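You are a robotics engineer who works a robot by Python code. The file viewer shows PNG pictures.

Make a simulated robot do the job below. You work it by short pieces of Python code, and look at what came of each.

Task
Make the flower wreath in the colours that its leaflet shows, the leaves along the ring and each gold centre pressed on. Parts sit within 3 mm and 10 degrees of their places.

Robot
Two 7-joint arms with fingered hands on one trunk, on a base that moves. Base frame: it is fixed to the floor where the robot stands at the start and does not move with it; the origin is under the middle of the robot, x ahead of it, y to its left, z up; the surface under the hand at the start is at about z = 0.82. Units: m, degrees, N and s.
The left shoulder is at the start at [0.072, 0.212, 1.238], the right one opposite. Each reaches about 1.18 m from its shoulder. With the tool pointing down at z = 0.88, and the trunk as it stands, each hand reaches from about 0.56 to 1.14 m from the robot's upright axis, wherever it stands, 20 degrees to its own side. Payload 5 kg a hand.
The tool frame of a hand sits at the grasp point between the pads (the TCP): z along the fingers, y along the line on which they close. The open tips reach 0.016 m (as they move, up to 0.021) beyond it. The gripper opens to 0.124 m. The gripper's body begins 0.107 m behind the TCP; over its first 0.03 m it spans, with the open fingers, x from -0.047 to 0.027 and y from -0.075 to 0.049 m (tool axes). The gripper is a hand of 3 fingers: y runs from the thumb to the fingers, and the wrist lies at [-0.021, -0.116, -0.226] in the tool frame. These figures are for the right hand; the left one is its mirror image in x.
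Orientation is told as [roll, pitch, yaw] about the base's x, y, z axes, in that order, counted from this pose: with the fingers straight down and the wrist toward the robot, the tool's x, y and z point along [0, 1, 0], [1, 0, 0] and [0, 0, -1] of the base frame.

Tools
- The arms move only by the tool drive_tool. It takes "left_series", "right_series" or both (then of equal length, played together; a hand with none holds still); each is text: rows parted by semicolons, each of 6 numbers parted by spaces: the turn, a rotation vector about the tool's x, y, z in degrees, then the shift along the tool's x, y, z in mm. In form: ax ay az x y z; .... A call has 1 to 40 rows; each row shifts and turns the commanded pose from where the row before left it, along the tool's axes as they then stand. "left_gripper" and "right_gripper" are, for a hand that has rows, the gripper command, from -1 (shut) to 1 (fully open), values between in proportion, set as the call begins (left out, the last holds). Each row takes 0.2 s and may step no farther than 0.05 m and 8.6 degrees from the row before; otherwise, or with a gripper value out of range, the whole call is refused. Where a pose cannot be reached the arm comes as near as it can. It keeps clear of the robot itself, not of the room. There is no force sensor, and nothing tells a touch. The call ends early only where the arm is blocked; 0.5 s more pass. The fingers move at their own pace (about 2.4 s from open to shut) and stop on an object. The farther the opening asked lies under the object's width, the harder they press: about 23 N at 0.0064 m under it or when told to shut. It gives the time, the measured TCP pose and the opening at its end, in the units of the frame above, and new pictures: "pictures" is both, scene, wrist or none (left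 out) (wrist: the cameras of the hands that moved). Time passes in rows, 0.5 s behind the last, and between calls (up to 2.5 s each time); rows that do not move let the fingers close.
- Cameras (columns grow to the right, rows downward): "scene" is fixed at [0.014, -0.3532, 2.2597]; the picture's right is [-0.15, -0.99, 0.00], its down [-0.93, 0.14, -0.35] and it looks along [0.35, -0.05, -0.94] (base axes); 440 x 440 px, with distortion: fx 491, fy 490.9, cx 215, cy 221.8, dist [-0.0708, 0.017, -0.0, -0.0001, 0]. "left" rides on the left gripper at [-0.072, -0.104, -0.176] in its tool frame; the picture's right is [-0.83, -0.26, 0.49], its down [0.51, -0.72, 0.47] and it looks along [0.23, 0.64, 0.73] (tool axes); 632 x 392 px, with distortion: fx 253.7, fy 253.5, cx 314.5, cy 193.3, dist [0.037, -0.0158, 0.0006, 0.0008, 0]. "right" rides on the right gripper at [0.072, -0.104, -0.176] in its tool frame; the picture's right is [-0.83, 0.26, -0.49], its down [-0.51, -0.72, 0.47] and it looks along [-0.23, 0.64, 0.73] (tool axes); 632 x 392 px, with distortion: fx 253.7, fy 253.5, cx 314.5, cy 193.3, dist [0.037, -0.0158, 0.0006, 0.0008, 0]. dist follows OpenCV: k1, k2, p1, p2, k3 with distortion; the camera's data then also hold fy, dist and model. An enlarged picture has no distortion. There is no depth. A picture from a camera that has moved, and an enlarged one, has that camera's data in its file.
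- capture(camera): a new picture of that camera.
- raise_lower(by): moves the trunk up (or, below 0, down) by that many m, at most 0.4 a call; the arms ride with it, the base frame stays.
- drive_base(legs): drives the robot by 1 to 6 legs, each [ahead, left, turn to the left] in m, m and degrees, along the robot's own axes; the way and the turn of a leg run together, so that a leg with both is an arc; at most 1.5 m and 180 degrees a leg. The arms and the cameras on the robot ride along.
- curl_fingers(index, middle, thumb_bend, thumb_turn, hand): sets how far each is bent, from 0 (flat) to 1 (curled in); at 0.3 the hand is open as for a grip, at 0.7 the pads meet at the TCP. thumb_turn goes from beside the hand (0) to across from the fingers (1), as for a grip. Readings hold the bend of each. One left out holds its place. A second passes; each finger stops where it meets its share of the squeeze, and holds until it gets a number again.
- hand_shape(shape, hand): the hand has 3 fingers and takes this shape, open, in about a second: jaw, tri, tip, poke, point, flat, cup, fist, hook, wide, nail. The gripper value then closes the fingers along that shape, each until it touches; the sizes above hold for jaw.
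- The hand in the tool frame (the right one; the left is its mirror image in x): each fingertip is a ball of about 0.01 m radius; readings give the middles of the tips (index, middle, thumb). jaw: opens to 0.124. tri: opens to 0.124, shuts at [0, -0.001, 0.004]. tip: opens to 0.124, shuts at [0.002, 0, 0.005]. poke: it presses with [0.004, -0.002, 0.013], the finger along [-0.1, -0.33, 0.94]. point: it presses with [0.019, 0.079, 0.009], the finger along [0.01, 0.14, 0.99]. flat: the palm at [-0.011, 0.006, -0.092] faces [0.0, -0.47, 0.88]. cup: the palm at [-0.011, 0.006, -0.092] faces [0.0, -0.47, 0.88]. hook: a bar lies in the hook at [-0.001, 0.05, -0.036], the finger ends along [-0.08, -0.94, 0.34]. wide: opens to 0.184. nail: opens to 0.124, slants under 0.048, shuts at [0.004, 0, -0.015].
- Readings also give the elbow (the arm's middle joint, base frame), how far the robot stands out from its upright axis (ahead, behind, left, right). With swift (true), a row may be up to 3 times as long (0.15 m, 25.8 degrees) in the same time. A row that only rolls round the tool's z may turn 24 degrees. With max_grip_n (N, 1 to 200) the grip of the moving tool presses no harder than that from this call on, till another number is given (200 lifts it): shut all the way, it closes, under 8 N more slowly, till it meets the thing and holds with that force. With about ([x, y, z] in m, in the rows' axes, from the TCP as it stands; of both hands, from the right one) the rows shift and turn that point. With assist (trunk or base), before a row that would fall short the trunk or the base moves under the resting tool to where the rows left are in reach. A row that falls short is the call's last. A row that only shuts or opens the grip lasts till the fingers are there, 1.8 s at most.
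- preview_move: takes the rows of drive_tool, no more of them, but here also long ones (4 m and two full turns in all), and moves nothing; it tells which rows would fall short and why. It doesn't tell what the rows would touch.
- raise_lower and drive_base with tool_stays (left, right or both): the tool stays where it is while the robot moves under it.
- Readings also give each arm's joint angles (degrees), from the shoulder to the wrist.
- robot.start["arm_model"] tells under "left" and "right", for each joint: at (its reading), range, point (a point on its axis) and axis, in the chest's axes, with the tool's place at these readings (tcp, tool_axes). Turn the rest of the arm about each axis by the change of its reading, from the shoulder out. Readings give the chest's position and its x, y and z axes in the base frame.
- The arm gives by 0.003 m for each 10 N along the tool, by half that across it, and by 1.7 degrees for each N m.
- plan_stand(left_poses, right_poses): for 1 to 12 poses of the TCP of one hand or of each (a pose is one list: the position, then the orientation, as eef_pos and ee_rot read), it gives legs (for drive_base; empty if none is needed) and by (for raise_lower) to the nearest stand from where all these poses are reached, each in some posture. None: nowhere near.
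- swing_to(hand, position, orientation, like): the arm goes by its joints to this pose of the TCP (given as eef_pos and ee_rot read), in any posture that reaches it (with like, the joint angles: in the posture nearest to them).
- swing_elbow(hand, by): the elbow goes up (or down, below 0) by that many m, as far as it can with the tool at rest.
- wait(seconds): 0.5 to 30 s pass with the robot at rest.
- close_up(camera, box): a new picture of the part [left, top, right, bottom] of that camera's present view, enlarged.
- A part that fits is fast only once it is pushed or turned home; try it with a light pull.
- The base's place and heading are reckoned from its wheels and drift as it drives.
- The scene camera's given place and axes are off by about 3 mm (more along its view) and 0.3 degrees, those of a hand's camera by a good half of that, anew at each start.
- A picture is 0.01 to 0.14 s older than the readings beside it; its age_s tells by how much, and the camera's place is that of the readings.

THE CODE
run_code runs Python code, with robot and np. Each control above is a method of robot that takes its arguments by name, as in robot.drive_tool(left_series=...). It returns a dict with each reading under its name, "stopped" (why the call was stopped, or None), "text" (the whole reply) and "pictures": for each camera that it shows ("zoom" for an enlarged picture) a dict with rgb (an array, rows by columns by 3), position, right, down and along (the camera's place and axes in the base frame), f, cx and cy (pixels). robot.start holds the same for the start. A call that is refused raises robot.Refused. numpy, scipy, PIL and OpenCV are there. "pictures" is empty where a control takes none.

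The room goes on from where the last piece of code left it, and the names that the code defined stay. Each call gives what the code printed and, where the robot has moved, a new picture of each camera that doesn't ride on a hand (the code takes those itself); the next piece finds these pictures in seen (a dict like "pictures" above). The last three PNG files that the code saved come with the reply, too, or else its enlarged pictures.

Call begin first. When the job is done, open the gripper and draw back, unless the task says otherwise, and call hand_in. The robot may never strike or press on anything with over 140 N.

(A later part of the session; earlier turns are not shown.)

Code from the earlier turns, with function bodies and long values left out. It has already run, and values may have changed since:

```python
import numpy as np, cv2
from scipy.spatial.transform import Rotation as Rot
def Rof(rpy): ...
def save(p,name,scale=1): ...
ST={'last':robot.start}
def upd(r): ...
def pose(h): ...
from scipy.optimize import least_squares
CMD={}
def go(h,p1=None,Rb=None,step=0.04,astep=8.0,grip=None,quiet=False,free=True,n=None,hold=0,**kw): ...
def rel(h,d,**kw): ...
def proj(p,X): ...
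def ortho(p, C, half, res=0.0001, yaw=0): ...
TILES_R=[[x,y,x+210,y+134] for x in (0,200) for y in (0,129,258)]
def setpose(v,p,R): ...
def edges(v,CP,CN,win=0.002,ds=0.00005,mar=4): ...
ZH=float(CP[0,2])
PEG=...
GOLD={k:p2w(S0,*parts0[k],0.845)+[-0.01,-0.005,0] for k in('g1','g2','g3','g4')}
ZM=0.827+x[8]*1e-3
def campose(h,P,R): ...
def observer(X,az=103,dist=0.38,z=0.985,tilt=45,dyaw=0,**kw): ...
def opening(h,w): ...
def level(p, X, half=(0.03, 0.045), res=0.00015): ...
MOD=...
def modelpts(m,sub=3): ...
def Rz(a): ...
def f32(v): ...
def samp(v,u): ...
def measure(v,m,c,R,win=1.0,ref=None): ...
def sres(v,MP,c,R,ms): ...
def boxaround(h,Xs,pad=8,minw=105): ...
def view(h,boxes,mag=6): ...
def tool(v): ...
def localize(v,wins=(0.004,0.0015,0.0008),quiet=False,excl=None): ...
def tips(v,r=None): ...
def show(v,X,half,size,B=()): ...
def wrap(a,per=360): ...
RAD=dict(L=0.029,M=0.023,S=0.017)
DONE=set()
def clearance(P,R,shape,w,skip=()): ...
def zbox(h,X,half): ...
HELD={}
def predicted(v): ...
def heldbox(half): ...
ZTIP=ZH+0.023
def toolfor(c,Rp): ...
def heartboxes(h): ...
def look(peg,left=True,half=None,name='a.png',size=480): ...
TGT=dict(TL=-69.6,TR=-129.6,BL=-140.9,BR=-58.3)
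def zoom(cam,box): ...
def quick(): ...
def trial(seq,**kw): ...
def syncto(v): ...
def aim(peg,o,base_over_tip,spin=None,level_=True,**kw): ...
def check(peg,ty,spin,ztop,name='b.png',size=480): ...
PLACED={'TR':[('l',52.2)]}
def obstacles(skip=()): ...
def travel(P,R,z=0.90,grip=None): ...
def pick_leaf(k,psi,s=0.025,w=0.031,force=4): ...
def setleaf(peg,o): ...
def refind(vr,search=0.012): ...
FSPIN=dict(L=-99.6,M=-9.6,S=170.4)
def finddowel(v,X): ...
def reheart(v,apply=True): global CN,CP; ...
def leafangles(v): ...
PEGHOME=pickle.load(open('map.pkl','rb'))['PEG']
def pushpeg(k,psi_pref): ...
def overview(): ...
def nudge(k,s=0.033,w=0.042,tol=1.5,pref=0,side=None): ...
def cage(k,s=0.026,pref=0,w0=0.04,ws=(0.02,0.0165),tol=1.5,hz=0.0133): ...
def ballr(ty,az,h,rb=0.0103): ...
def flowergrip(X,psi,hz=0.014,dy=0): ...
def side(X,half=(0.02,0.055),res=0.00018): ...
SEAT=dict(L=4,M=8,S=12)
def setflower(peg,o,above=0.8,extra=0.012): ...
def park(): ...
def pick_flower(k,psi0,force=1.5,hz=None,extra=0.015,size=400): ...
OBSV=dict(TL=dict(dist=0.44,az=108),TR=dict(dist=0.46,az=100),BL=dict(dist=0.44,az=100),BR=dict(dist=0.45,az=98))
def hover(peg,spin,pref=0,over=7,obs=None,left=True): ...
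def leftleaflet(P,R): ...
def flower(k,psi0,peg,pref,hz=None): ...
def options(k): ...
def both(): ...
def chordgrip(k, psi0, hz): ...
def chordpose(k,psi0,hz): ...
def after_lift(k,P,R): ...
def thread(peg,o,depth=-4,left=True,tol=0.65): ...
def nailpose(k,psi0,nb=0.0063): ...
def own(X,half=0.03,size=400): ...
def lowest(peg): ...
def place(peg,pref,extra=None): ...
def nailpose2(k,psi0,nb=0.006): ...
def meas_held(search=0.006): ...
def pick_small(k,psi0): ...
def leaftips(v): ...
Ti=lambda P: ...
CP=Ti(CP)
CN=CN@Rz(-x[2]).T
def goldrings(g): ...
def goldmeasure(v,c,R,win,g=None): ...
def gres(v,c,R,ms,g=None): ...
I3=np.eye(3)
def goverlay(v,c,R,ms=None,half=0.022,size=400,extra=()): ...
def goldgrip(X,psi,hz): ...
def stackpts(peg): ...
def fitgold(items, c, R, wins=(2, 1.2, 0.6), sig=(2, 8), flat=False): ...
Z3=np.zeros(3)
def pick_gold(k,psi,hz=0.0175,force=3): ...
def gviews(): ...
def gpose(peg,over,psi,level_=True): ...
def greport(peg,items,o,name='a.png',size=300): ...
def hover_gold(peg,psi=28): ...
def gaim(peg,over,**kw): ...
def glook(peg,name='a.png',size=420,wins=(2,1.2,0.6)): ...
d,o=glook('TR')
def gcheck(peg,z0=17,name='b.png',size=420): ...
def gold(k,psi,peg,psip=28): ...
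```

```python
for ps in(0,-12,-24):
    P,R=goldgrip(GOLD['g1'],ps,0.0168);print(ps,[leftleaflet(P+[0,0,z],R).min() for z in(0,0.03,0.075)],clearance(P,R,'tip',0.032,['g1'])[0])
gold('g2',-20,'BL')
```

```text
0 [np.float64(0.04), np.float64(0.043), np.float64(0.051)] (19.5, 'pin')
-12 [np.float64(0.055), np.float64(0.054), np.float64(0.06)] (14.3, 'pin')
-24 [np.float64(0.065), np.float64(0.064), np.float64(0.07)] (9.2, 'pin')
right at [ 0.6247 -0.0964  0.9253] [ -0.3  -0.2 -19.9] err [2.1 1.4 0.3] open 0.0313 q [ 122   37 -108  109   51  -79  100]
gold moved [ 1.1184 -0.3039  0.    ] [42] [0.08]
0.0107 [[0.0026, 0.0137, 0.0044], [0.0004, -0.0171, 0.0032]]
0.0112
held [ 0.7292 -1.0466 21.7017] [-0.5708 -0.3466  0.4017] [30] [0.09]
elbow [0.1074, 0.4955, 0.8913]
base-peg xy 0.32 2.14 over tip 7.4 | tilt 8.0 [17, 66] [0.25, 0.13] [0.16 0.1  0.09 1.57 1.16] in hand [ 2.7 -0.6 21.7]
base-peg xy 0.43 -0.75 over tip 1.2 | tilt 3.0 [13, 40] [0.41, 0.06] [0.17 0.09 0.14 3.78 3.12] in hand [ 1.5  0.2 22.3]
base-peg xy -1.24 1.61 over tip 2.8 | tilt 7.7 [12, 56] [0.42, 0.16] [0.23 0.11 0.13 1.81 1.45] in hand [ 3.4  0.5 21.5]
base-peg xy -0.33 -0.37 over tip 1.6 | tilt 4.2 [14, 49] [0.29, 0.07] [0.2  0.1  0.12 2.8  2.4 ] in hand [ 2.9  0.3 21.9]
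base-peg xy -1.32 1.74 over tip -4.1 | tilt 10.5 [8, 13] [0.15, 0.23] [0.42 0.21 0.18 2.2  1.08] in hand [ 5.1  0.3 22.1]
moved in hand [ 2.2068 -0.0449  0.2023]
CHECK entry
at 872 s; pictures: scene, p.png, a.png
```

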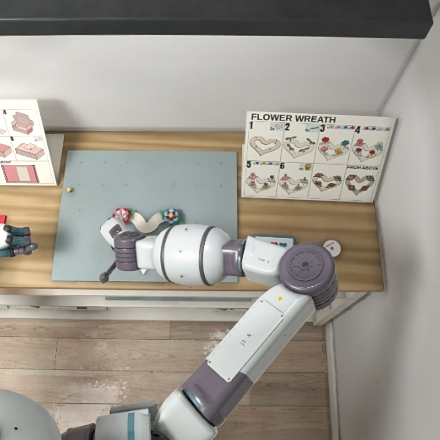

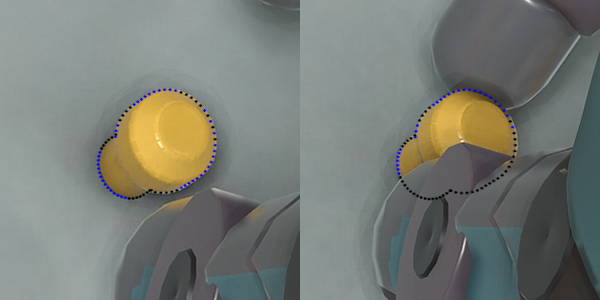

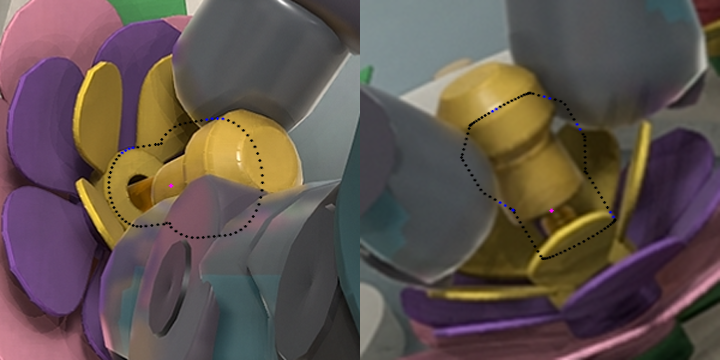

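```python
it=gviews();print(ST['last']['right_opening'],ST['last']['right_fingertips'][::2])
best=None
for dx in(-1,-3):
    for dz in(17,19):
        for ty_ in(-8,0,8):
            o=fitgold(it,np.array([dx,0,dz])*1e-3,Rot.from_rotvec([0,np.radians(ty_),0]).as_matrix()@CMD['right']['R'].T,wins=(2.5,1.5,0.6),sig=(3,8))
            s=sum(n*np.exp(-e/0.25) for n,e in zip(o['n'],o['err']))
            if best is None or s>best[0]: best=(s,o)
o=best[1];greport('BL',it,o,size=600);print(o['R'][:,2],it[0][2]@o['R'][:,2])
```

```text
0.0106 [[0.0026, 0.0137, 0.0044], [0.0012, -0.016, 0.0035]]
base-peg xy 0.31 -2.62 over tip 0.4 | tilt 4.3 [26, 40] [0.07, 0.08] [0.12 0.09 0.08 1.19 1.7 ] in hand [-0.  -0.4 18.3]
[-0.0829  0.0245 -0.9963] [0.0297 0.0684 0.9972]
at 872 s; pictures: a.png
```

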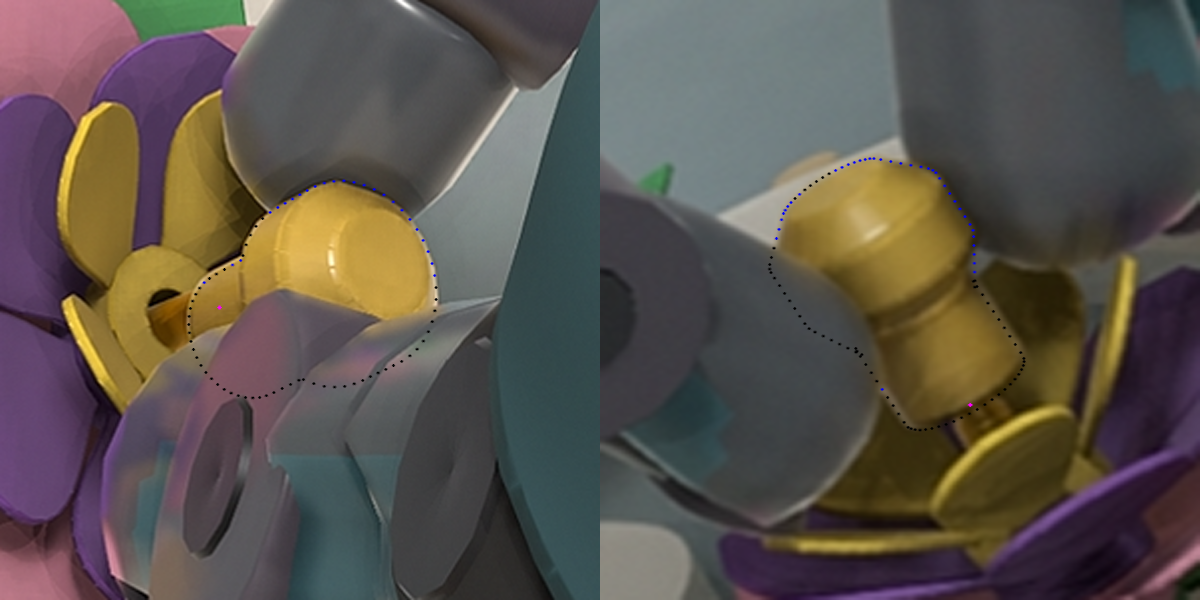

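```python
HELD.update(c=o['c'],R=o['R'])
rel('right',[0,0,45],step=0.005,quiet=True)
X=np.array([0.425,-0.10,ZM]);print(clearance(*goldgrip(X,20,0.014),'tip',0.032))
Rt=Rof([0,0,20]);a_=Rt@HELD['R'][:,2];Rt=Rot.from_rotvec(np.cross(a_,[0,0,1.])).as_matrix()@Rt;P=X-Rt@HELD['c']
go('right',[P[0],P[1],0.92],Rt,step=0.025,quiet=True);go('right',P+[0,0,0.012],Rt,step=0.01,quiet=True)
it=gviews();o=fitgold(it,HELD['c'],HELD['R'],wins=(2,1.2,0.6));HELD.update(c=o['c'],R=o['R']);v,p,R=it[0];print(o['c']*1000,p+R@o['c'],R@o['R'][:,2],o['n'],o['err'])
save(np.hstack([goverlay(v,p+R@o['c'],R@o['R'],size=360) for v,p,R in it]),'a.png')
```

```text
[(41.2, 'L@BL'), (46.2, 'M@BL'), (51.8, 'S@BL')]
Traceback (most recent call last):
  File "code113", line 7, in <module>
    it=gviews();o=fitgold(it,HELD['c'],HELD['R'],wins=(2,1.2,0.6));HELD.update(c=o['c'],R=o['R']);v,p,R=it[0];print(o['c']*1000,p+R@o['c'],R@o['R'][:,2],o['n'],o['err'])
  File "code106", line 3, in gviews
    vr=view('right',heartboxes('right')+[heldbox(0.02)]);localize(vr,quiet=True);p,R=tool(vr);syncto(vr)
                    ~~~~~~~~~~^^^^^^^^^
  File "code46", line 23, in heartboxes
    ok=(u[:,0]>0)&(u[:,0]<335)&(u[:,1]>0)&(u[:,1]<392);lo=np.maximum(u[ok].min(0)-8,0);hi=np.minimum(u[ok].max(0)+8,[632,392])
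                                                                     ~~~~~~~~~^^^
ValueError: zero-size array to reduction operation minimum which has no identity
at 877 s; pictures: scene
```

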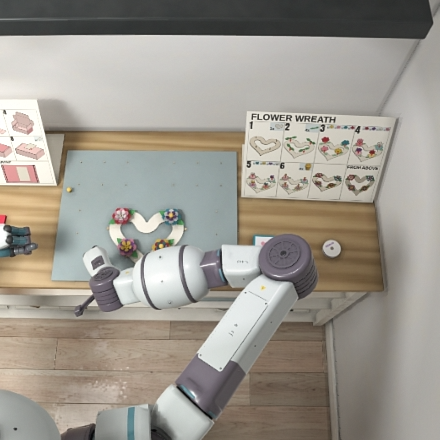

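```python
vr=view('right',[heldbox(0.022)]);p,R=tool(vr);o=fitgold([(vr,p,R)],HELD['c'],HELD['R'],wins=(2,1.2,0.6),sig=(0.7,4));print(o['c']*1000,R@o['R'][:,2],o['n'],o['err'])
vl=view('left',[boxaround('left',p+R@o['c'])])
ims=[goverlay(vr,p+R@o['c'],R@o['R'],size=300),level(vl,p+R@o['c']+[0,0,0.005],(0.021,0.021),0.00014)[:300,:300]]
if o['n'][0]>20 and o['err'][0]<0.2:
    go('right',P+[0,0,0.0004],Rt,step=0.003,free=False,quiet=True);ims.append(level(view('left',[boxaround('left',X)]),X+[0,0,0.01],(0.021,0.021),0.00014)[:300,:300])
    go('right',grip=opening('right',0.03),hold=6,free=False,quiet=True);rel('right',[0,0,24],step=0.006,quiet=True)
    ims.append(level(view('left',[boxaround('left',X)]),X+[0,0,0.01],(0.021,0.021),0.00014)[:300,:300]);GOLD['g2']=X.copy();DONE.discard('g2')
save(np.hstack(ims),'a.png')
```

```text
[-0.3003 -0.5658 18.5834] [-0.0316  0.0121  0.9994] [35] [0.06]
at 883 s; pictures: scene, a.png
```

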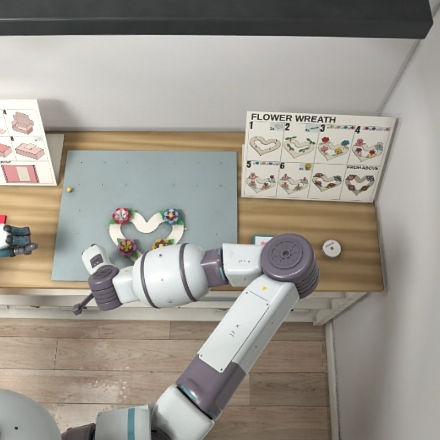

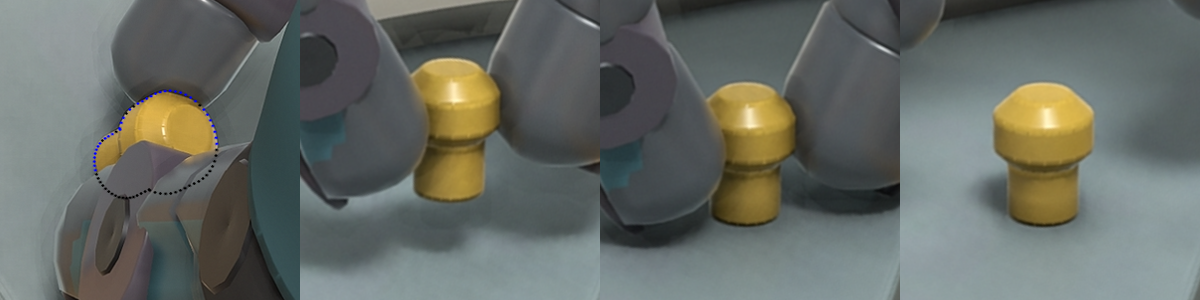

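```python
def gold(k,psi,peg,psip=28,hi=26):
    o=pick_gold(k,psi,hz=0.0168,force=2.5)
    if o is None or o['n'][0]<15 or o['err'][0]>0.25: print('CHECK pick');return
    DONE.add(k);p=CMD['right']['p'];go('right',[p[0],p[1],0.925],quiet=True,step=0.012)
    P,R=gpose(peg,hi,psip,False);go('right',[P[0],P[1],0.925],R,step=0.03,astep=7,quiet=True);observer(PEG[peg],quiet=True,**OBSV[peg])
    go('right',P,R,step=0.01,quiet=True);d,o=glook(peg,wins=(3,2,1,0.6))
    go('right',*gpose(peg,hi-4,psip),step=0.004,free=False,quiet=True);d,o=glook(peg,name='p.png',size=360)
    if min(o['n'])<25 or max(o['err'])>0.2: print('CHECK hover');return
    def tight(size=360):
        it=gviews();o=fitgold(it,HELD['c'],HELD['R'],wins=(0.8,0.6),sig=(0.3,0.5));HELD.update(c=o['c'],R=o['R']);return greport(peg,it,o,'a.png',size),o
    gaim(peg,2.2,step=0.007);d,o=tight()
    for i in range(3):
        if np.hypot(*d[:2])<0.65: break
        gaim(peg,4.5);gaim(peg,2.0);d,o=tight()
    if np.hypot(*d[:2])>0.9 or max(o['err'])>0.25: print('CHECK align');return
    h0=HELD['c'].copy();gaim(peg,-4.0,step=0.0015);d,o=tight();print('moved in hand',(HELD['c']-h0)*1000)
    if d[2]<-2.3 and np.hypot(*d[:2])<1.0 and min(o['n'])>12 and max(o['err'])<0.25:
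        go('right',grip=opening('right',0.026),hold=5,free=False,quiet=True);rel('right',[0,0,25],step=0.006,quiet=True)
        o=gcheck(peg,16,size=360);PLACED[peg].append(('g',0))
    else: print('CHECK entry')
gold('g2',20,'BL')
```

```text
right at [ 0.4258 -0.1003  0.927 ] [ 0.  -0.1 20.1] err [-0.3  0.7  2. ] open 0.032 q [ 124   54 -112  137   43  -63   77]
gold moved [-0.2127  0.5689  0.    ] [46] [0.05]
0.011 [[0.0021, 0.0164, 0.0052], [-0.0003, -0.0145, 0.0039]]
0.011
held [-0.0873  0.4349 20.1046] [-1.3873  1.1349 -1.1954] [36] [0.07]
elbow [0.1056, 0.4931, 0.8901]
base-peg xy -0.57 -0.38 over tip 26.2 | tilt 3.6 [32, 72] [0.07, 0.09] [0.09 0.08 0.08 0.83 0.56] in hand [ 0.5  0.2 20.3]
base-peg xy -0.40 -0.46 over tip 22.8 | tilt 0.4 [30, 68] [0.07, 0.09] [0.09 0.08 0.08 0.89 0.59] in hand [ 0.5  0.2 20.2]
base-peg xy -0.01 -0.44 over tip 1.6 | tilt 0.4 [19, 48] [0.19, 0.12] [0.11 0.07 0.08 0.5  0.45] in hand [ 0.5  0.3 20.4]
base-peg xy -0.23 -0.30 over tip -3.6 | tilt 0.5 [18, 29] [0.18, 0.07] [0.12 0.07 0.09 0.5  0.49] in hand [ 0.6 -0.1 20.6]
moved in hand [ 0.1202 -0.3953  0.2347]
BL base [-0.77  1.29 16.28] top [-0.51  2.39 34.24] gap over the seat 0.28 tilt 3.6 [16, 27] [0.13, 0.06]
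at 908 s; pictures: scene, p.png, a.png, b.png
```

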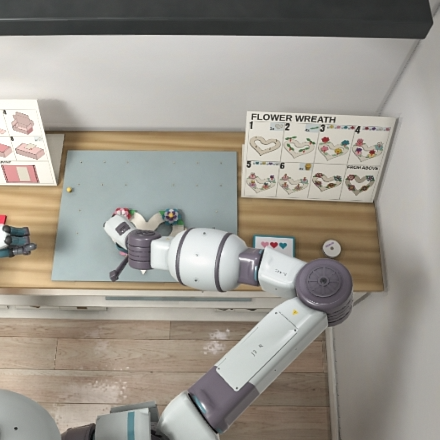

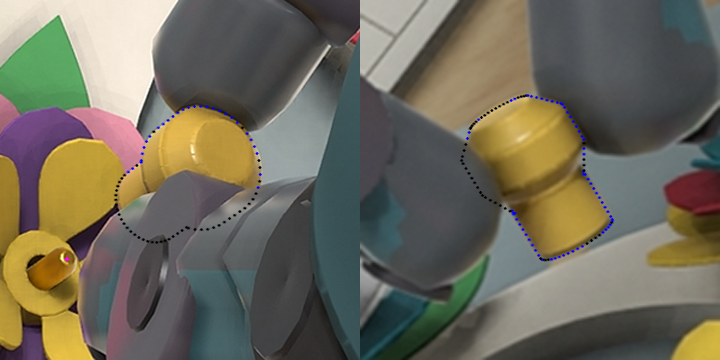

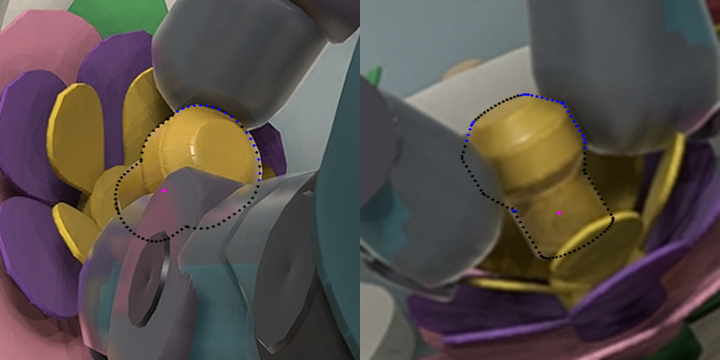

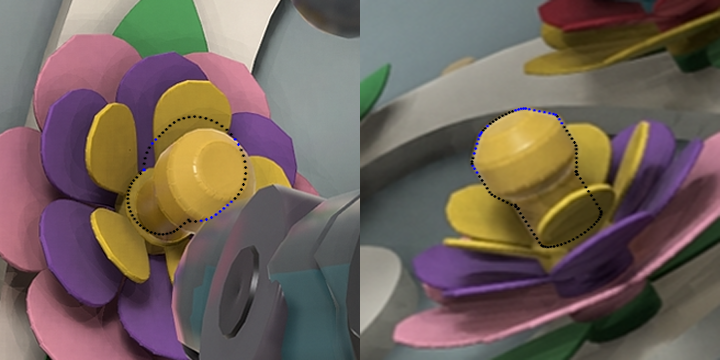

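```python
gold('g1',-12,'TL',hi=18)
```

```text
right at [0.7145 0.0001 0.9257] [  0.1   0.1 -12.1] err [2.3 0.5 0.7] open 0.0313 q [ 120   24 -105   90   55  -71   88]
gold moved [0.5043 0.282  0.    ] [48] [0.09]
0.0113 [[0.0015, 0.0159, 0.0047], [0.0001, -0.0168, 0.0036]]
0.0129
held [ 1.8316  0.5313 21.13  ] [ 0.5316  1.2313 -0.17  ] [35] [0.06]
elbow [0.1342, 0.4779, 0.8987]
base-peg xy 0.68 -0.92 over tip 17.6 | tilt 3.1 [34, 77] [0.05, 0.17] [0.09 0.08 0.08 0.67 0.62] in hand [ 1.5  0.7 21.7]
base-peg xy 0.11 -0.12 over tip 13.8 | tilt 0.7 [35, 64] [0.18, 0.12] [0.11 0.1  0.08 0.8  0.73] in hand [ 1.7  0.8 21.4]
base-peg xy -0.57 -1.21 over tip 2.7 | tilt 0.7 [25, 56] [0.17, 0.2] [0.1  0.08 0.08 0.46 0.45] in hand [ 1.7  0.6 21.2]
base-peg xy -0.63 -0.33 over tip 1.5 | tilt 0.6 [27, 57] [0.11, 0.25] [0.1  0.07 0.11 0.46 0.45] in hand [ 1.7  0.6 21.5]
base-peg xy -0.50 -0.40 over tip 1.8 | tilt 0.4 [29, 58] [0.15, 0.19] [0.1  0.07 0.1  0.45 0.46] in hand [ 1.7  0.6 21.6]
base-peg xy -0.32 0.24 over tip -4.4 | tilt 0.4 [25, 36] [0.2, 0.18] [0.1  0.07 0.1  0.49 0.48] in hand [ 1.2  0.8 21.8]
moved in hand [-0.4425  0.1901  0.1919]
TL base [ 0.07 -0.16 15.72] top [-0.38 -0.06 33.71] gap over the seat -0.28 tilt 1.5 [35, 51] [0.11, 0.05]
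at 936 s; pictures: scene, p.png, a.png, b.png
```

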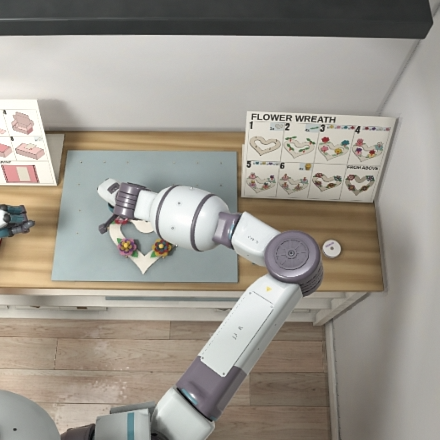

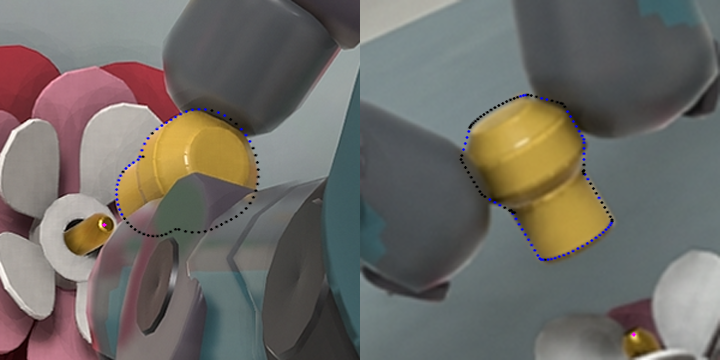

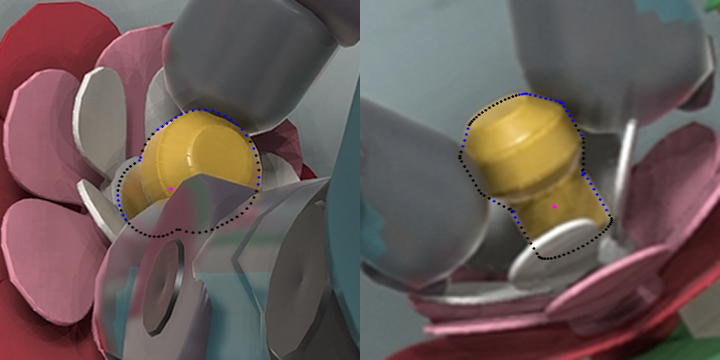

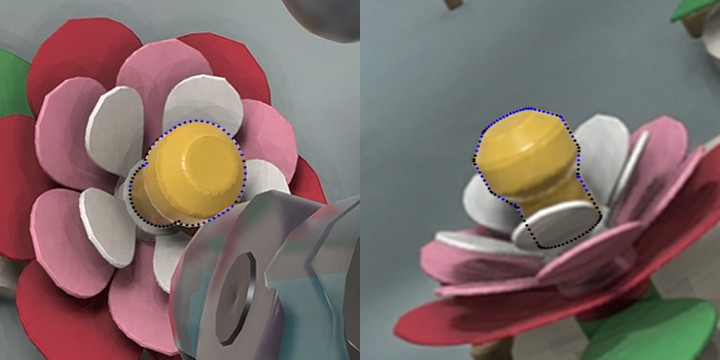

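```python
rel('right',[0,0,30],quiet=True);park()
def layerspins(v):
    for k in PEG:
        out=[]
        for j,ty in((1,'L'),(2,'M'),(3,'S')):
            X=PEG[k]+[0,0,(SEAT[ty]+4)*1e-3];sp=PLACED[k][j][1];MP=modelpts(MOD[ty]);rr=np.linalg.norm(MP[0].reshape(-1,3)[:,:2],axis=1)
            Q=MP[0][:,26]*0.88;ref=np.median(samp(v,proj(v,Q@Rz(sp).T+X))[0],0)
            for win in(2,1.2,0.6):
                ms=measure(v,MOD[ty],X,Rz(sp),win,ref);ms['ok']&=rr>0.75*RAD[ty]
                if ms['ok'].sum()<10: break
                x=least_squares(lambda x:np.r_[sres(v,MP,X+np.r_[x[1:3],0]*1e-3,Rz(x[0]),ms),x[1:3]*0.5],[sp,0,0],loss='cauchy',f_scale=1).x;sp=x[0];X=X+np.r_[x[1:3],0]*1e-3
            out.append('%s %.1f (%d) off %.1f'%(ty,wrap(sp-FSPIN[ty],360/MOD[ty]['n']),ms['ok'].sum(),1000*np.linalg.norm((X-PEG[k])[:2])))
        print(k,out)
go('right',[0.55,-0.32,0.93],Rof([0,0,15]),grip=0.6,hold=5)
v=view('right',TILES_R,mag=3);localize(v);syncto(v);leaftips(v);layerspins(v)
save(ortho(v,[0.53,-0.225,ZH+0.015],(0.13,0.135),0.0003),'a.png')
```

```text
right at [ 0.5477 -0.3199  0.9292] [ 0.2 -0.1 14.9] err [-2.3  0.1 -0.8] open 0.1024 q [ 126   72 -112  118   61  -46   44]
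loc right 185 shift [-1.24 -1.68 -1.25  0.19 -0.12  0.04] res 0.032 px
leaf errors {'TL': (np.float64(0.4), 47), 'TR': (np.float64(0.3), 36), 'BL': (np.float64(-0.1), 44), 'BR': (np.float64(-0.1), 47)}
TL ['L -0.8 (180) off 0.6', 'M -1.0 (207) off 0.7', 'S -4.2 (193) off 0.6']
TR ['L 1.3 (182) off 0.6', 'M 1.4 (206) off 0.6', 'S -2.1 (176) off 0.5']
BL ['L -1.2 (179) off 0.1', 'M -0.2 (231) off 0.2', 'S 4.8 (200) off 0.5']
BR ['L 0.5 (186) off 0.4', 'M -2.8 (230) off 0.3', 'S -0.2 (200) off 0.4']
at 940 s; pictures: scene, a.png
```

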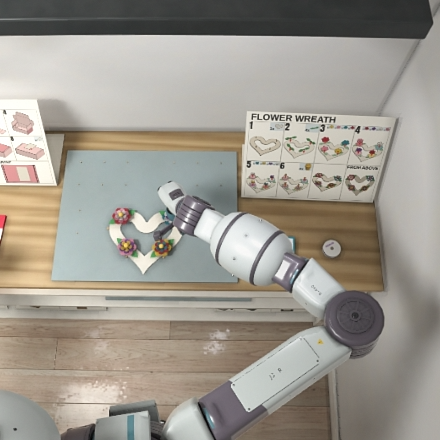

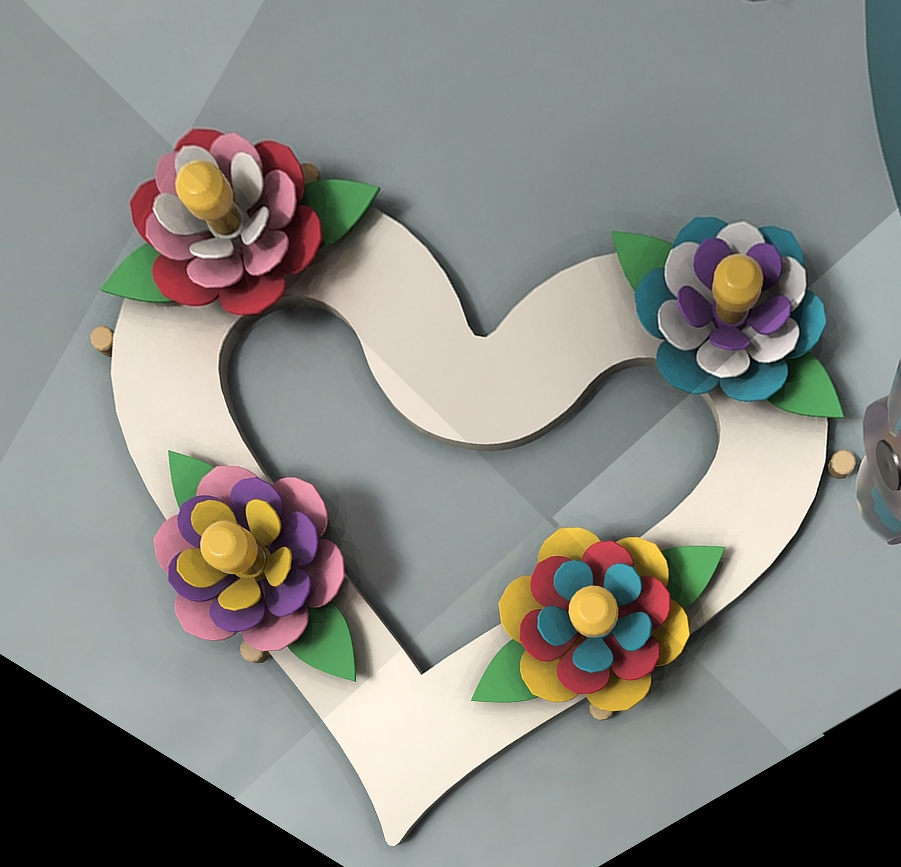

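```python
r=upd(robot.hand_shape(shape='poke',hand='right'));print(r['right_fingertips'],r['right_bend'],r['right_opening'])
def pokepose(peg,over,psi=10,lean=10):
    R=Rof([0,0,psi])@Rot.from_rotvec(np.radians([-lean,0,0])).as_matrix();b=np.array(ST['last']['right_fingertips'][0]) if 'POKE' not in globals() else POKE
    return PEG[peg]+[0,0,0.0337+0.010+over*1e-3]-R@b,R
P,R=pokepose('TR',6);print(R@[-0.1,-0.33,0.94])
go('right',P+[0,0,0.02],R,quiet=True);observer(PEG['TR'],quiet=True,**OBSV['TR']);go('right',P,R,step=0.007)
def pview(peg,size=400):
    X=PEG[peg]+[0,0,0.035]
    vr=view('right',heartboxes('right')+[zbox('right',X,0.03)]);localize(vr,quiet=True);vl=view('left',heartboxes('left')+[boxaround('left',X+[0,0,0.005])]);localize(vl,quiet=True)
    B=tips(vr);return vr,vl,B,np.hstack([show(vr,X,0.03,size,B[:1]),show(vl,X+[0,0,0.008],0.04,size,B[:1])])
vr,vl,B,im=pview('TR',560);syncto(vr);print((B-PEG['TR'])*1000);save(im,'a.png')
```

```text
[[0.0024, 0.0073, 0.0054], [-0.0131, -0.0031, -0.0528], [0.0147, -0.0016, -0.046]] [0.67, 0.91, 1.0, 0.94] 0.0
[-0.1419 -0.1266 -0.983 ]
elbow [0.1974, 0.4045, 0.8922]
right at [ 0.5602 -0.3119  0.8888] [ -0.1 -10.1   9.9] err [0.2 1.3 1.9] open 0.0 q [ 119   72 -113  120   35  -42   66]
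[[ -5.9304   2.0213  50.7574]
 [-19.5901 -18.6232 109.8451]
 [-21.8349   1.4659 103.2877]]
at 946 s; pictures: scene, a.png
```

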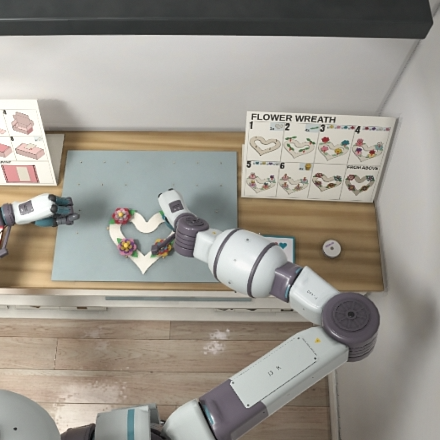

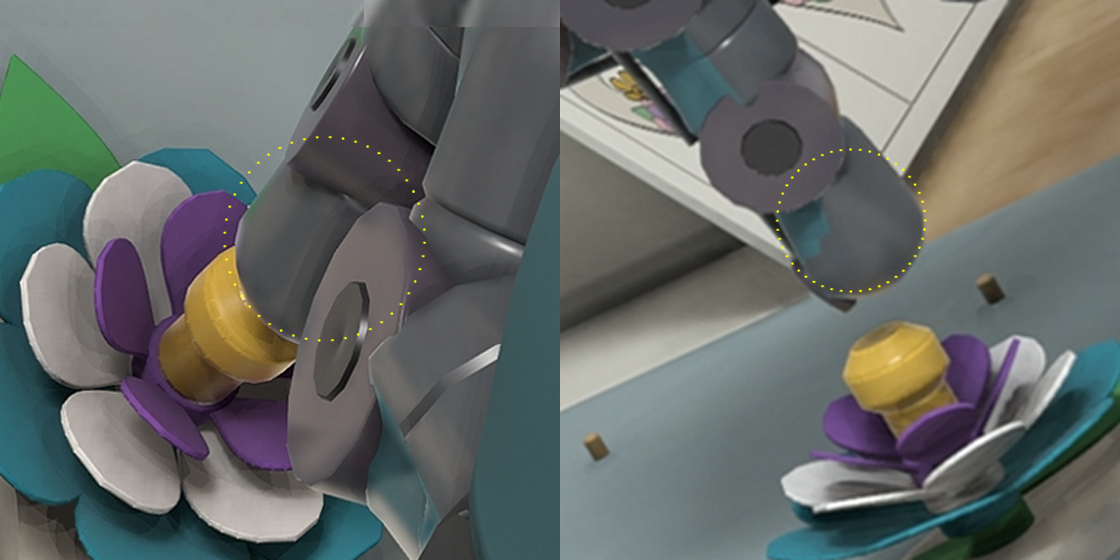

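```python
POKE=np.array(ST['last']['right_fingertips'][0]);print(POKE)
P,R=pokepose('TR',4,lean=18);go('right',P+[0,0,0.006],R,quiet=True,step=0.005);go('right',P,R,step=0.004,quiet=True)
vr,vl,B,im0=pview('TR',310);syncto(vr);print('ball',(B[0]-PEG['TR'])*1000,ST['last']['right_fingertips'][0])
P,R=pokepose('TR',-4,lean=18);r=go('right',P,R,step=0.0015,free=False,hold=4)
vr,vl,B,im1=pview('TR',310);print('ball',(B[0]-PEG['TR'])*1000,ST['last']['right_fingertips'][0],'hand lag',(tool(vr)[0]-P)*1000,r['right_bend'])
save(np.hstack([im0,im1]),'a.png')
```

```text
[0.0054 0.0023 0.0044]
ball [-0.1389 -0.112  47.5375] [0.0054, 0.0023, 0.0044]
right at [ 0.567  -0.3139  0.8784] [  0.1 -17.9   9.9] err [1.9 1.5 2.1] open 0.0 q [ 112   73 -109  121   18  -38   77]
ball [-0.8296 -0.5735 40.9983] [0.0041, 0.0005, 0.0042] hand lag [0.6889 1.0093 1.6574] [0.71, 0.93, 1.0, 1.0]
at 950 s; pictures: scene, a.png
```

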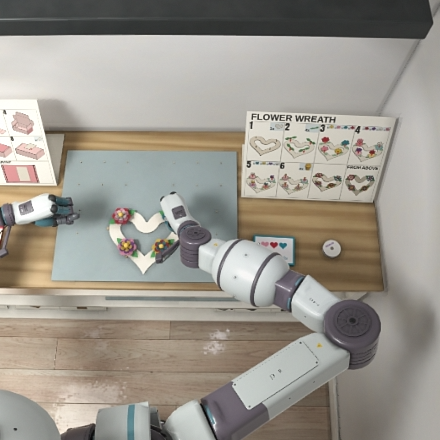

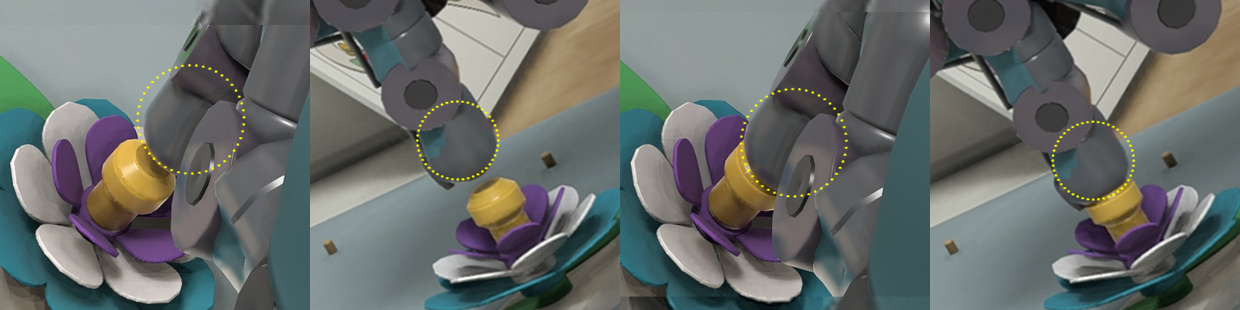

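```python
ims=[]
for ov in(-6.5,-9):
    P,R=pokepose('TR',ov,lean=18);r=go('right',P,R,step=0.001,free=False,hold=3,quiet=True)
    vr,vl,B,im1=pview('TR',310);lag=(tool(vr)[0]-P)*1000;print(ov,'ball',((B[0]-PEG['TR'])*1000).round(1),ST['last']['right_fingertips'][0],'lag',lag.round(1));ims.append(im1)
    if np.hypot(*(B[0]-PEG['TR'])[:2])>0.0035: break
P,R=pokepose('TR',3,lean=18);go('right',P,R,step=0.002,free=False,quiet=True);P,R=pokepose('TR',30,lean=18);go('right',P+[0.0,-0.02,0],R,step=0.01,quiet=True)
save(np.hstack(ims),'a.png');o=gcheck('TR',15.5)
```

```text
-6.5 ball [-0.6 -1.4 40.9] [0.0035, 0.0015, 0.004] lag [-0.1  0.6  3.6]
-9 ball [-1.1 -0.2 41.4] [0.0053, -0.0016, 0.0022] lag [3.2 0.6 5.8]
!! sync far [-1.3821  4.1976  0.6698]
TR base [-0.43 -1.1  16.27] top [-0.18 -0.46 34.26] gap over the seat 0.27 tilt 2.2 [12, 3] [0.06, 0.24]
at 956 s; pictures: scene, a.png, b.png
```

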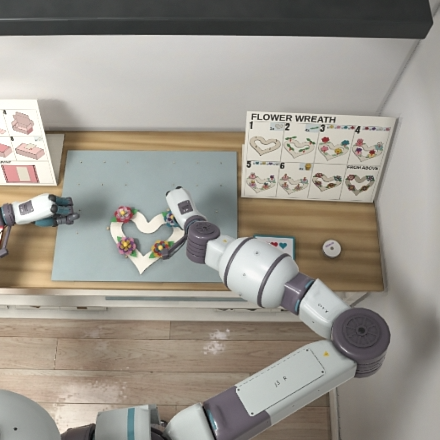

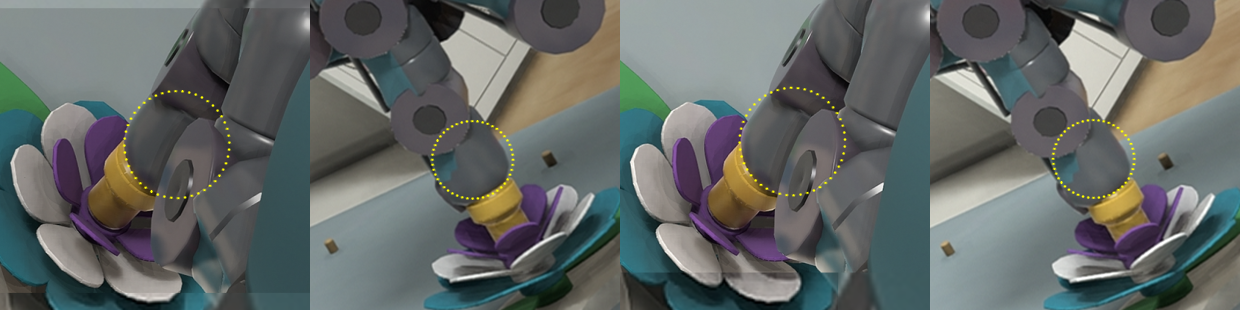

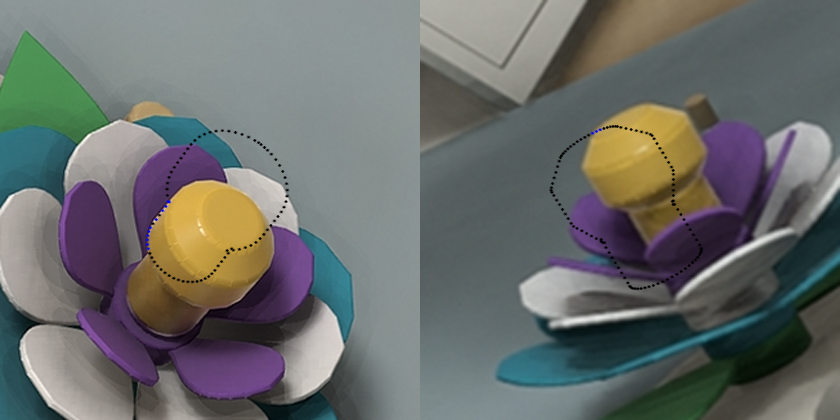

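```python
rel('right',[0,0,25],quiet=True);park()
go('right',[0.55,-0.32,0.93],Rof([0,0,15]))
v=view('right',TILES_R,mag=3);print(localize(v,wins=(0.012,0.008,0.004,0.0015,0.0008))['x'])
v0=dict(v);setpose(v0,*campose('right',*v['tool0']))
im=ortho(v0,[0.53,-0.225,ZH],(0.135,0.14),0.0003).copy()
for p in CP: cv2.circle(im,(int(round(467-(p[1]+0.225)/0.0003)),int(round(450-(p[0]-0.53)/0.0003))),1,(255,0,0),-1)
save(im,'a.png')
vl=view('left',heartboxes('left'));save(level(vl,[0.52,-0.22,0.84],(0.06,0.13),0.00022),'b.png')
```

```text
right at [ 0.551  -0.3174  0.9287] [-0.1  0.3 15. ] err [ 1.   2.6 -1.3] open 0.0 q [ 127   71 -113  117   62  -47   44]
loc right 75 shift [ 2.21  4.9  -0.91  0.15 -0.09  0.2 ] res 0.092 px
[ 2.2094  4.8986 -0.9075  0.1475 -0.0921  0.2002]
at 960 s; pictures: scene, a.png, b.png
```

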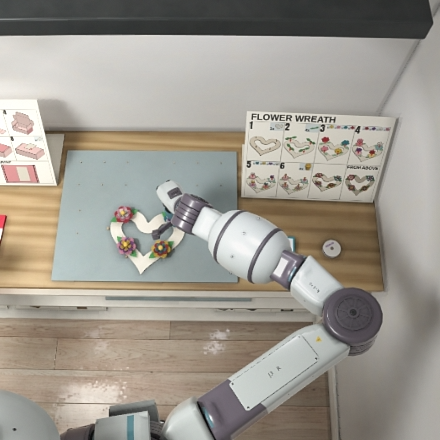

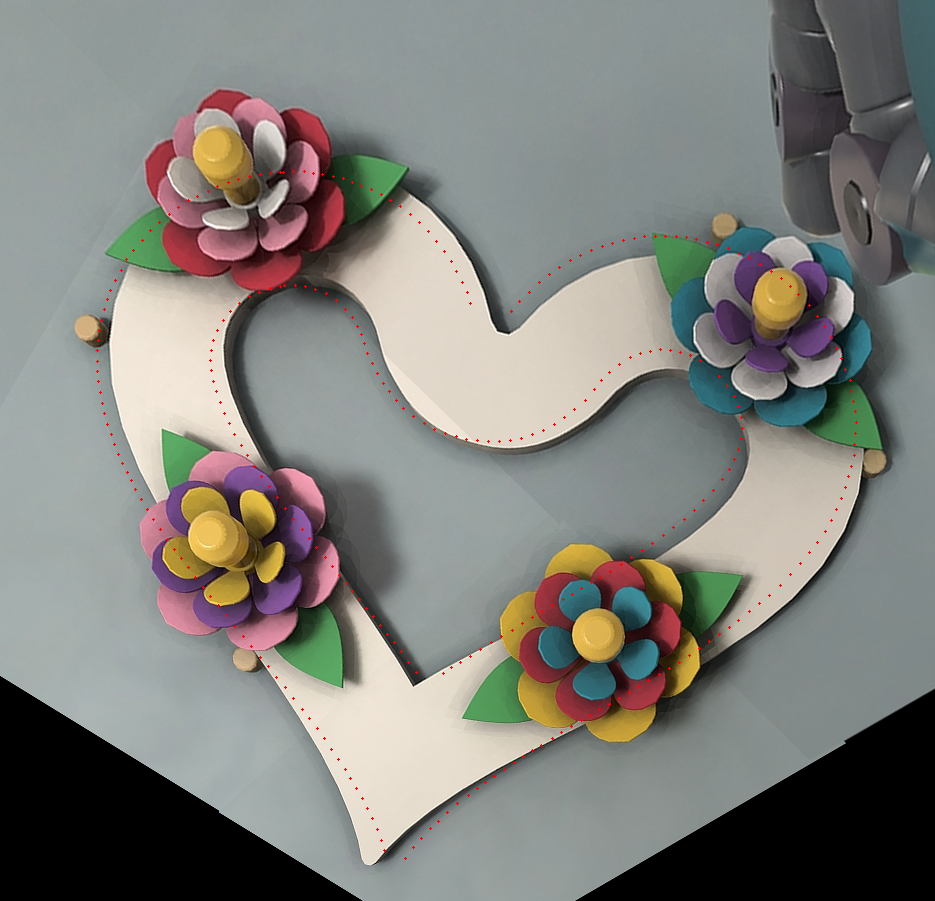

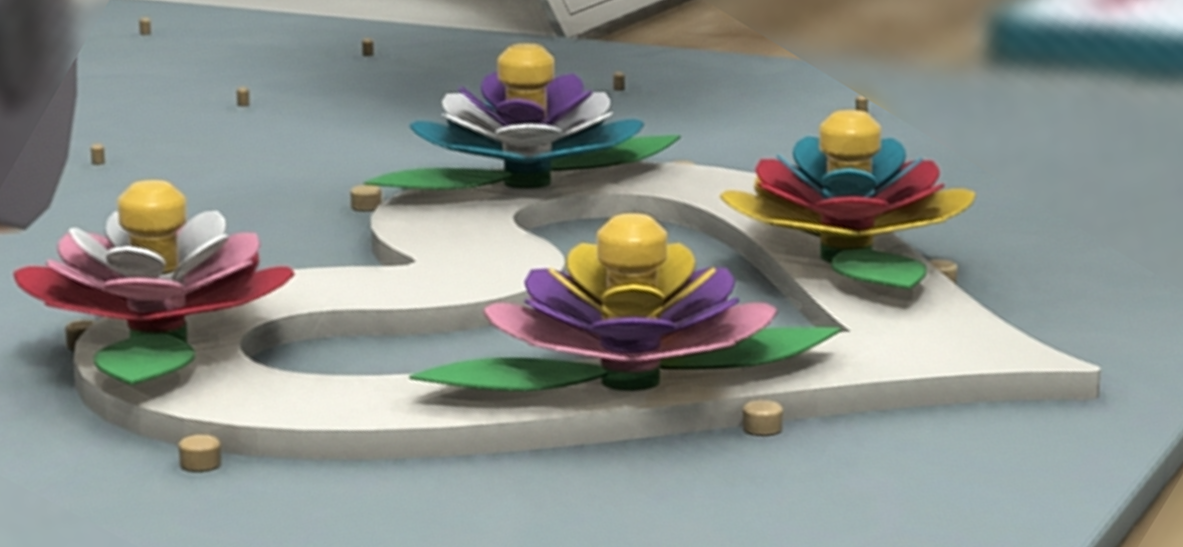

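```python
def moveheart(x):
    global CP,CN
    c=np.array([0.53,-0.225,0]);T=lambda P:(P-c)@Rz(x[2]).T+c+np.r_[np.array(x[:2])*1e-3,0]
    CP=T(CP);CN=CN@Rz(x[2]).T
    for k in PEG: PEG[k]=T(PEG[k]);TGT[k]+=x[2];PLACED[k]=[(t,s+x[2]) for t,s in PLACED[k]]
    for k in FSPIN: FSPIN[k]+=x[2]
def track_heart(v):
    setpose(v,*campose(v['cam'],*v['tool0']));c=np.array([0.53,-0.225,0]);best=None
    for a in np.arange(-4.5,4.6,1.5):
        x=np.array([0,0,a])
        for win in(0.005,0.003,0.001):
            P=(CP-c)@Rz(x[2]).T+c+np.r_[x[:2]*1e-3,0];N=CN@Rz(x[2]).T;ok,uv,off=edges(v,P,N,win)
            if ok.sum()<15: break
            E=(P+off[:,None]*N)[ok];x=least_squares(lambda y:(((CP[ok]-c)@Rz(y[2]).T+c+np.r_[y[:2]*1e-3,0]-E)*N[ok]).sum(1)*1e3,x,loss='cauchy',f_scale=win*300).x
        s=(ok&(np.abs(off)<0.0006)).sum()
        if best is None or s>best[0]: best=(s,x)
    print('ring moved',best[1].round(2),best[0]);moveheart(best[1]);localize(v);syncto(v)
    print({k:np.round((PEG[k]-PEGHOME[k])[:2]*1000,1) for k in PEG})
track_heart(v);leaftips(v);layerspins(v)
upd(robot.hand_shape(shape='tip',hand='right'))
def pulltest(peg,force=1.5,lift=3.0,psi=28):
    P,R=goldgrip(PEG[peg],psi,0.0);P[2]=ZH+0.0357+0.0045
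    travel(P,R,z=0.915,grip=opening('right',0.028));observer(PEG[peg],quiet=True,**OBSV[peg]);go('right',P+[0,0,0.015],R,quiet=True,hold=3)
    vr=view('right',heartboxes('right'),mag=3);localize(vr,quiet=True);syncto(vr)
    go('right',P,R,step=0.004,free=False,quiet=True);X=PEG[peg]+[0,0,0.018]
    sv=lambda:level(view('left',[boxaround('left',X)]),X,(0.027,0.03),0.00015)
    ims=[sv()];r=go('right',grip=opening('right',0.006),hold=7,max_grip_n=force,free=False,quiet=True);print(r['right_opening']);ims.append(sv())
    rel('right',[0,0,lift],step=0.001,free=False,quiet=True);ims.append(sv());print(ST['last']['right_opening'])
    rel('right',[0,0,-lift],step=0.001,free=False,quiet=True);go('right',grip=opening('right',0.028),hold=5,free=False,quiet=True);rel('right',[0,0,25],step=0.006,quiet=True)
    return np.hstack(ims)
save(pulltest('TR'),'a.png')
```

```text
ring moved [-1.29 -1.67 -4.4 ] 184
loc right 184 shift [ 0.21  0.17 -0.81  0.02  0.02  0.03] res 0.032 px
{'TL': array([ 4. , -7.2]), 'TR': array([-8.5, -4.5]), 'BL': array([3.7, 1.3]), 'BR': array([-4.9,  3.1])}
leaf errors {'TL': (np.float64(0.4), 47), 'TR': (np.float64(1.1), 48), 'BL': (np.float64(0.1), 44), 'BR': (np.float64(-0.4), 45)}
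TL ['L -1.3 (176) off 0.3', 'M -1.3 (208) off 0.6', 'S -4.6 (193) off 0.4']
TR ['L 1.3 (180) off 0.4', 'M 1.3 (203) off 0.5', 'S -2.2 (174) off 0.7']
BL ['L -0.9 (184) off 0.3', 'M 0.1 (232) off 0.3', 'S 5.1 (200) off 0.5']
BR ['L 0.6 (188) off 0.5', 'M -2.8 (229) off 0.3', 'S -0.0 (200) off 0.2']
right at [ 0.5615 -0.3113  0.9163] [ 0.   0.1 27.8] err [0.5 3.3 1.3] open 0.0729 q [ 126   69 -114  112   73  -39   23]
elbow [0.1962, 0.405, 0.8928]
0.0117
0.0118
at 975 s; pictures: scene, a.png
```

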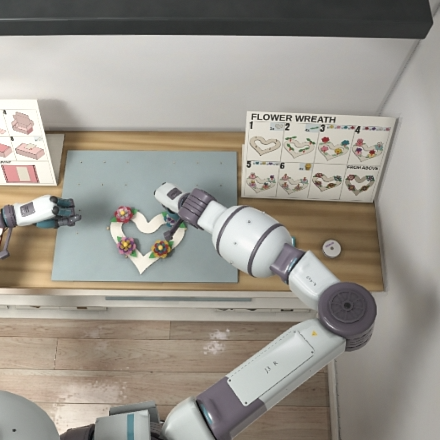

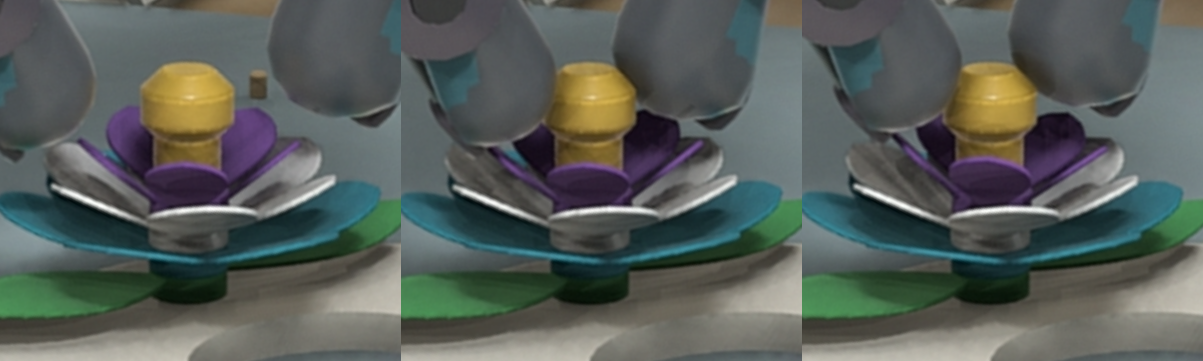

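```python
p=CMD['right']['p'];go('right',[p[0],p[1],0.915],quiet=True);park()
save(pulltest('BR'),'a.png')
```

```text
right at [ 0.4721 -0.2649  0.9156] [-0.1  0.  28.3] err [1.1 1.7 0.6] open 0.0309 q [ 125   74 -114  127   60  -44   37]
elbow [0.1329, 0.4568, 0.884]
0.0133
0.0132
at 992 s; pictures: scene, a.png
```

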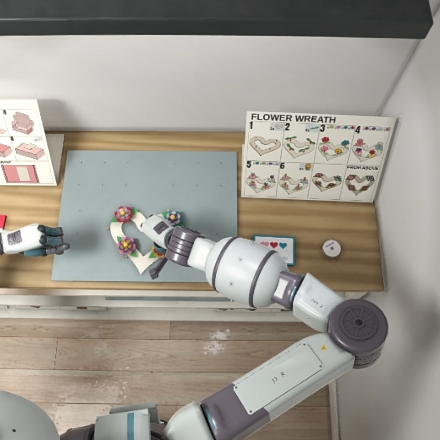

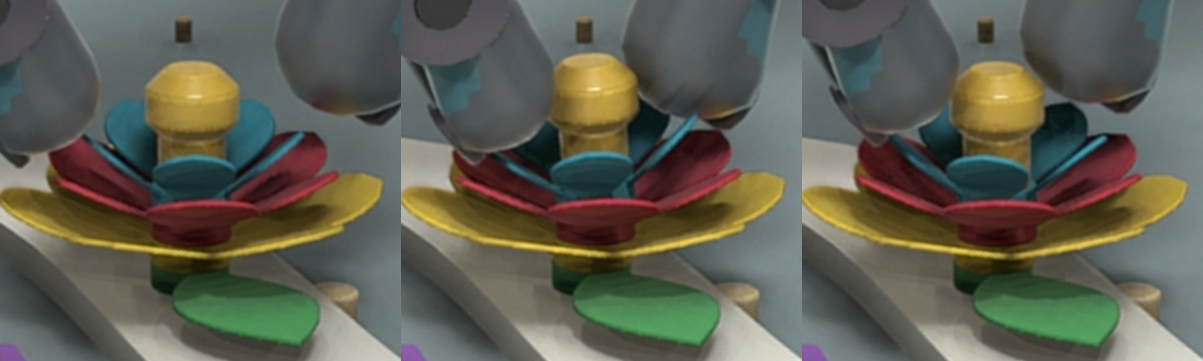

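```python
rel('right',[0,0,20],quiet=True);upd(robot.hand_shape(shape='nail',hand='right'))
def pulltest(peg,force=2.0,lift=3.5,psi=12):
    R=Rof([0,0,psi]);P=PEG[peg]-R@[0.004,-0.0015,0];P[2]=ZH+0.0243
    travel(P,R,z=0.905,grip=opening('right',0.022));observer(PEG[peg],quiet=True,**OBSV[peg]);go('right',P+[0,0,0.018],R,quiet=True,hold=5)
    vr=view('right',heartboxes('right'),mag=3);localize(vr,quiet=True);syncto(vr)
    go('right',P,R,step=0.004,free=False,quiet=True);X=PEG[peg]+[0,0,0.018]
    sv=lambda:level(view('left',[boxaround('left',X)]),X,(0.027,0.03),0.00015)
    ims=[sv()];r=go('right',grip=opening('right',0.003),hold=7,max_grip_n=force,free=False,quiet=True);print(r['right_opening']);ims.append(sv())
    rel('right',[0,0,lift],step=0.001,free=False,quiet=True);ims.append(sv());print(ST['last']['right_opening'])
    rel('right',[0,0,-lift],step=0.001,free=False,quiet=True);go('right',grip=opening('right',0.022),hold=5,free=False,quiet=True);rel('right',[0,0,28],step=0.006,quiet=True)
    return np.hstack(ims)
save(pulltest('BR'),'a.png')
```

```text
right at [ 0.4705 -0.2679  0.9037] [-0.1  0.3 11.8] err [-1.6  1.4 -1.3] open 0.0501 q [ 121   73 -110  130   48  -54   60]
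elbow [0.1346, 0.461, 0.8775]
0.0065
0.0058
at 1007 s; pictures: scene, a.png
```

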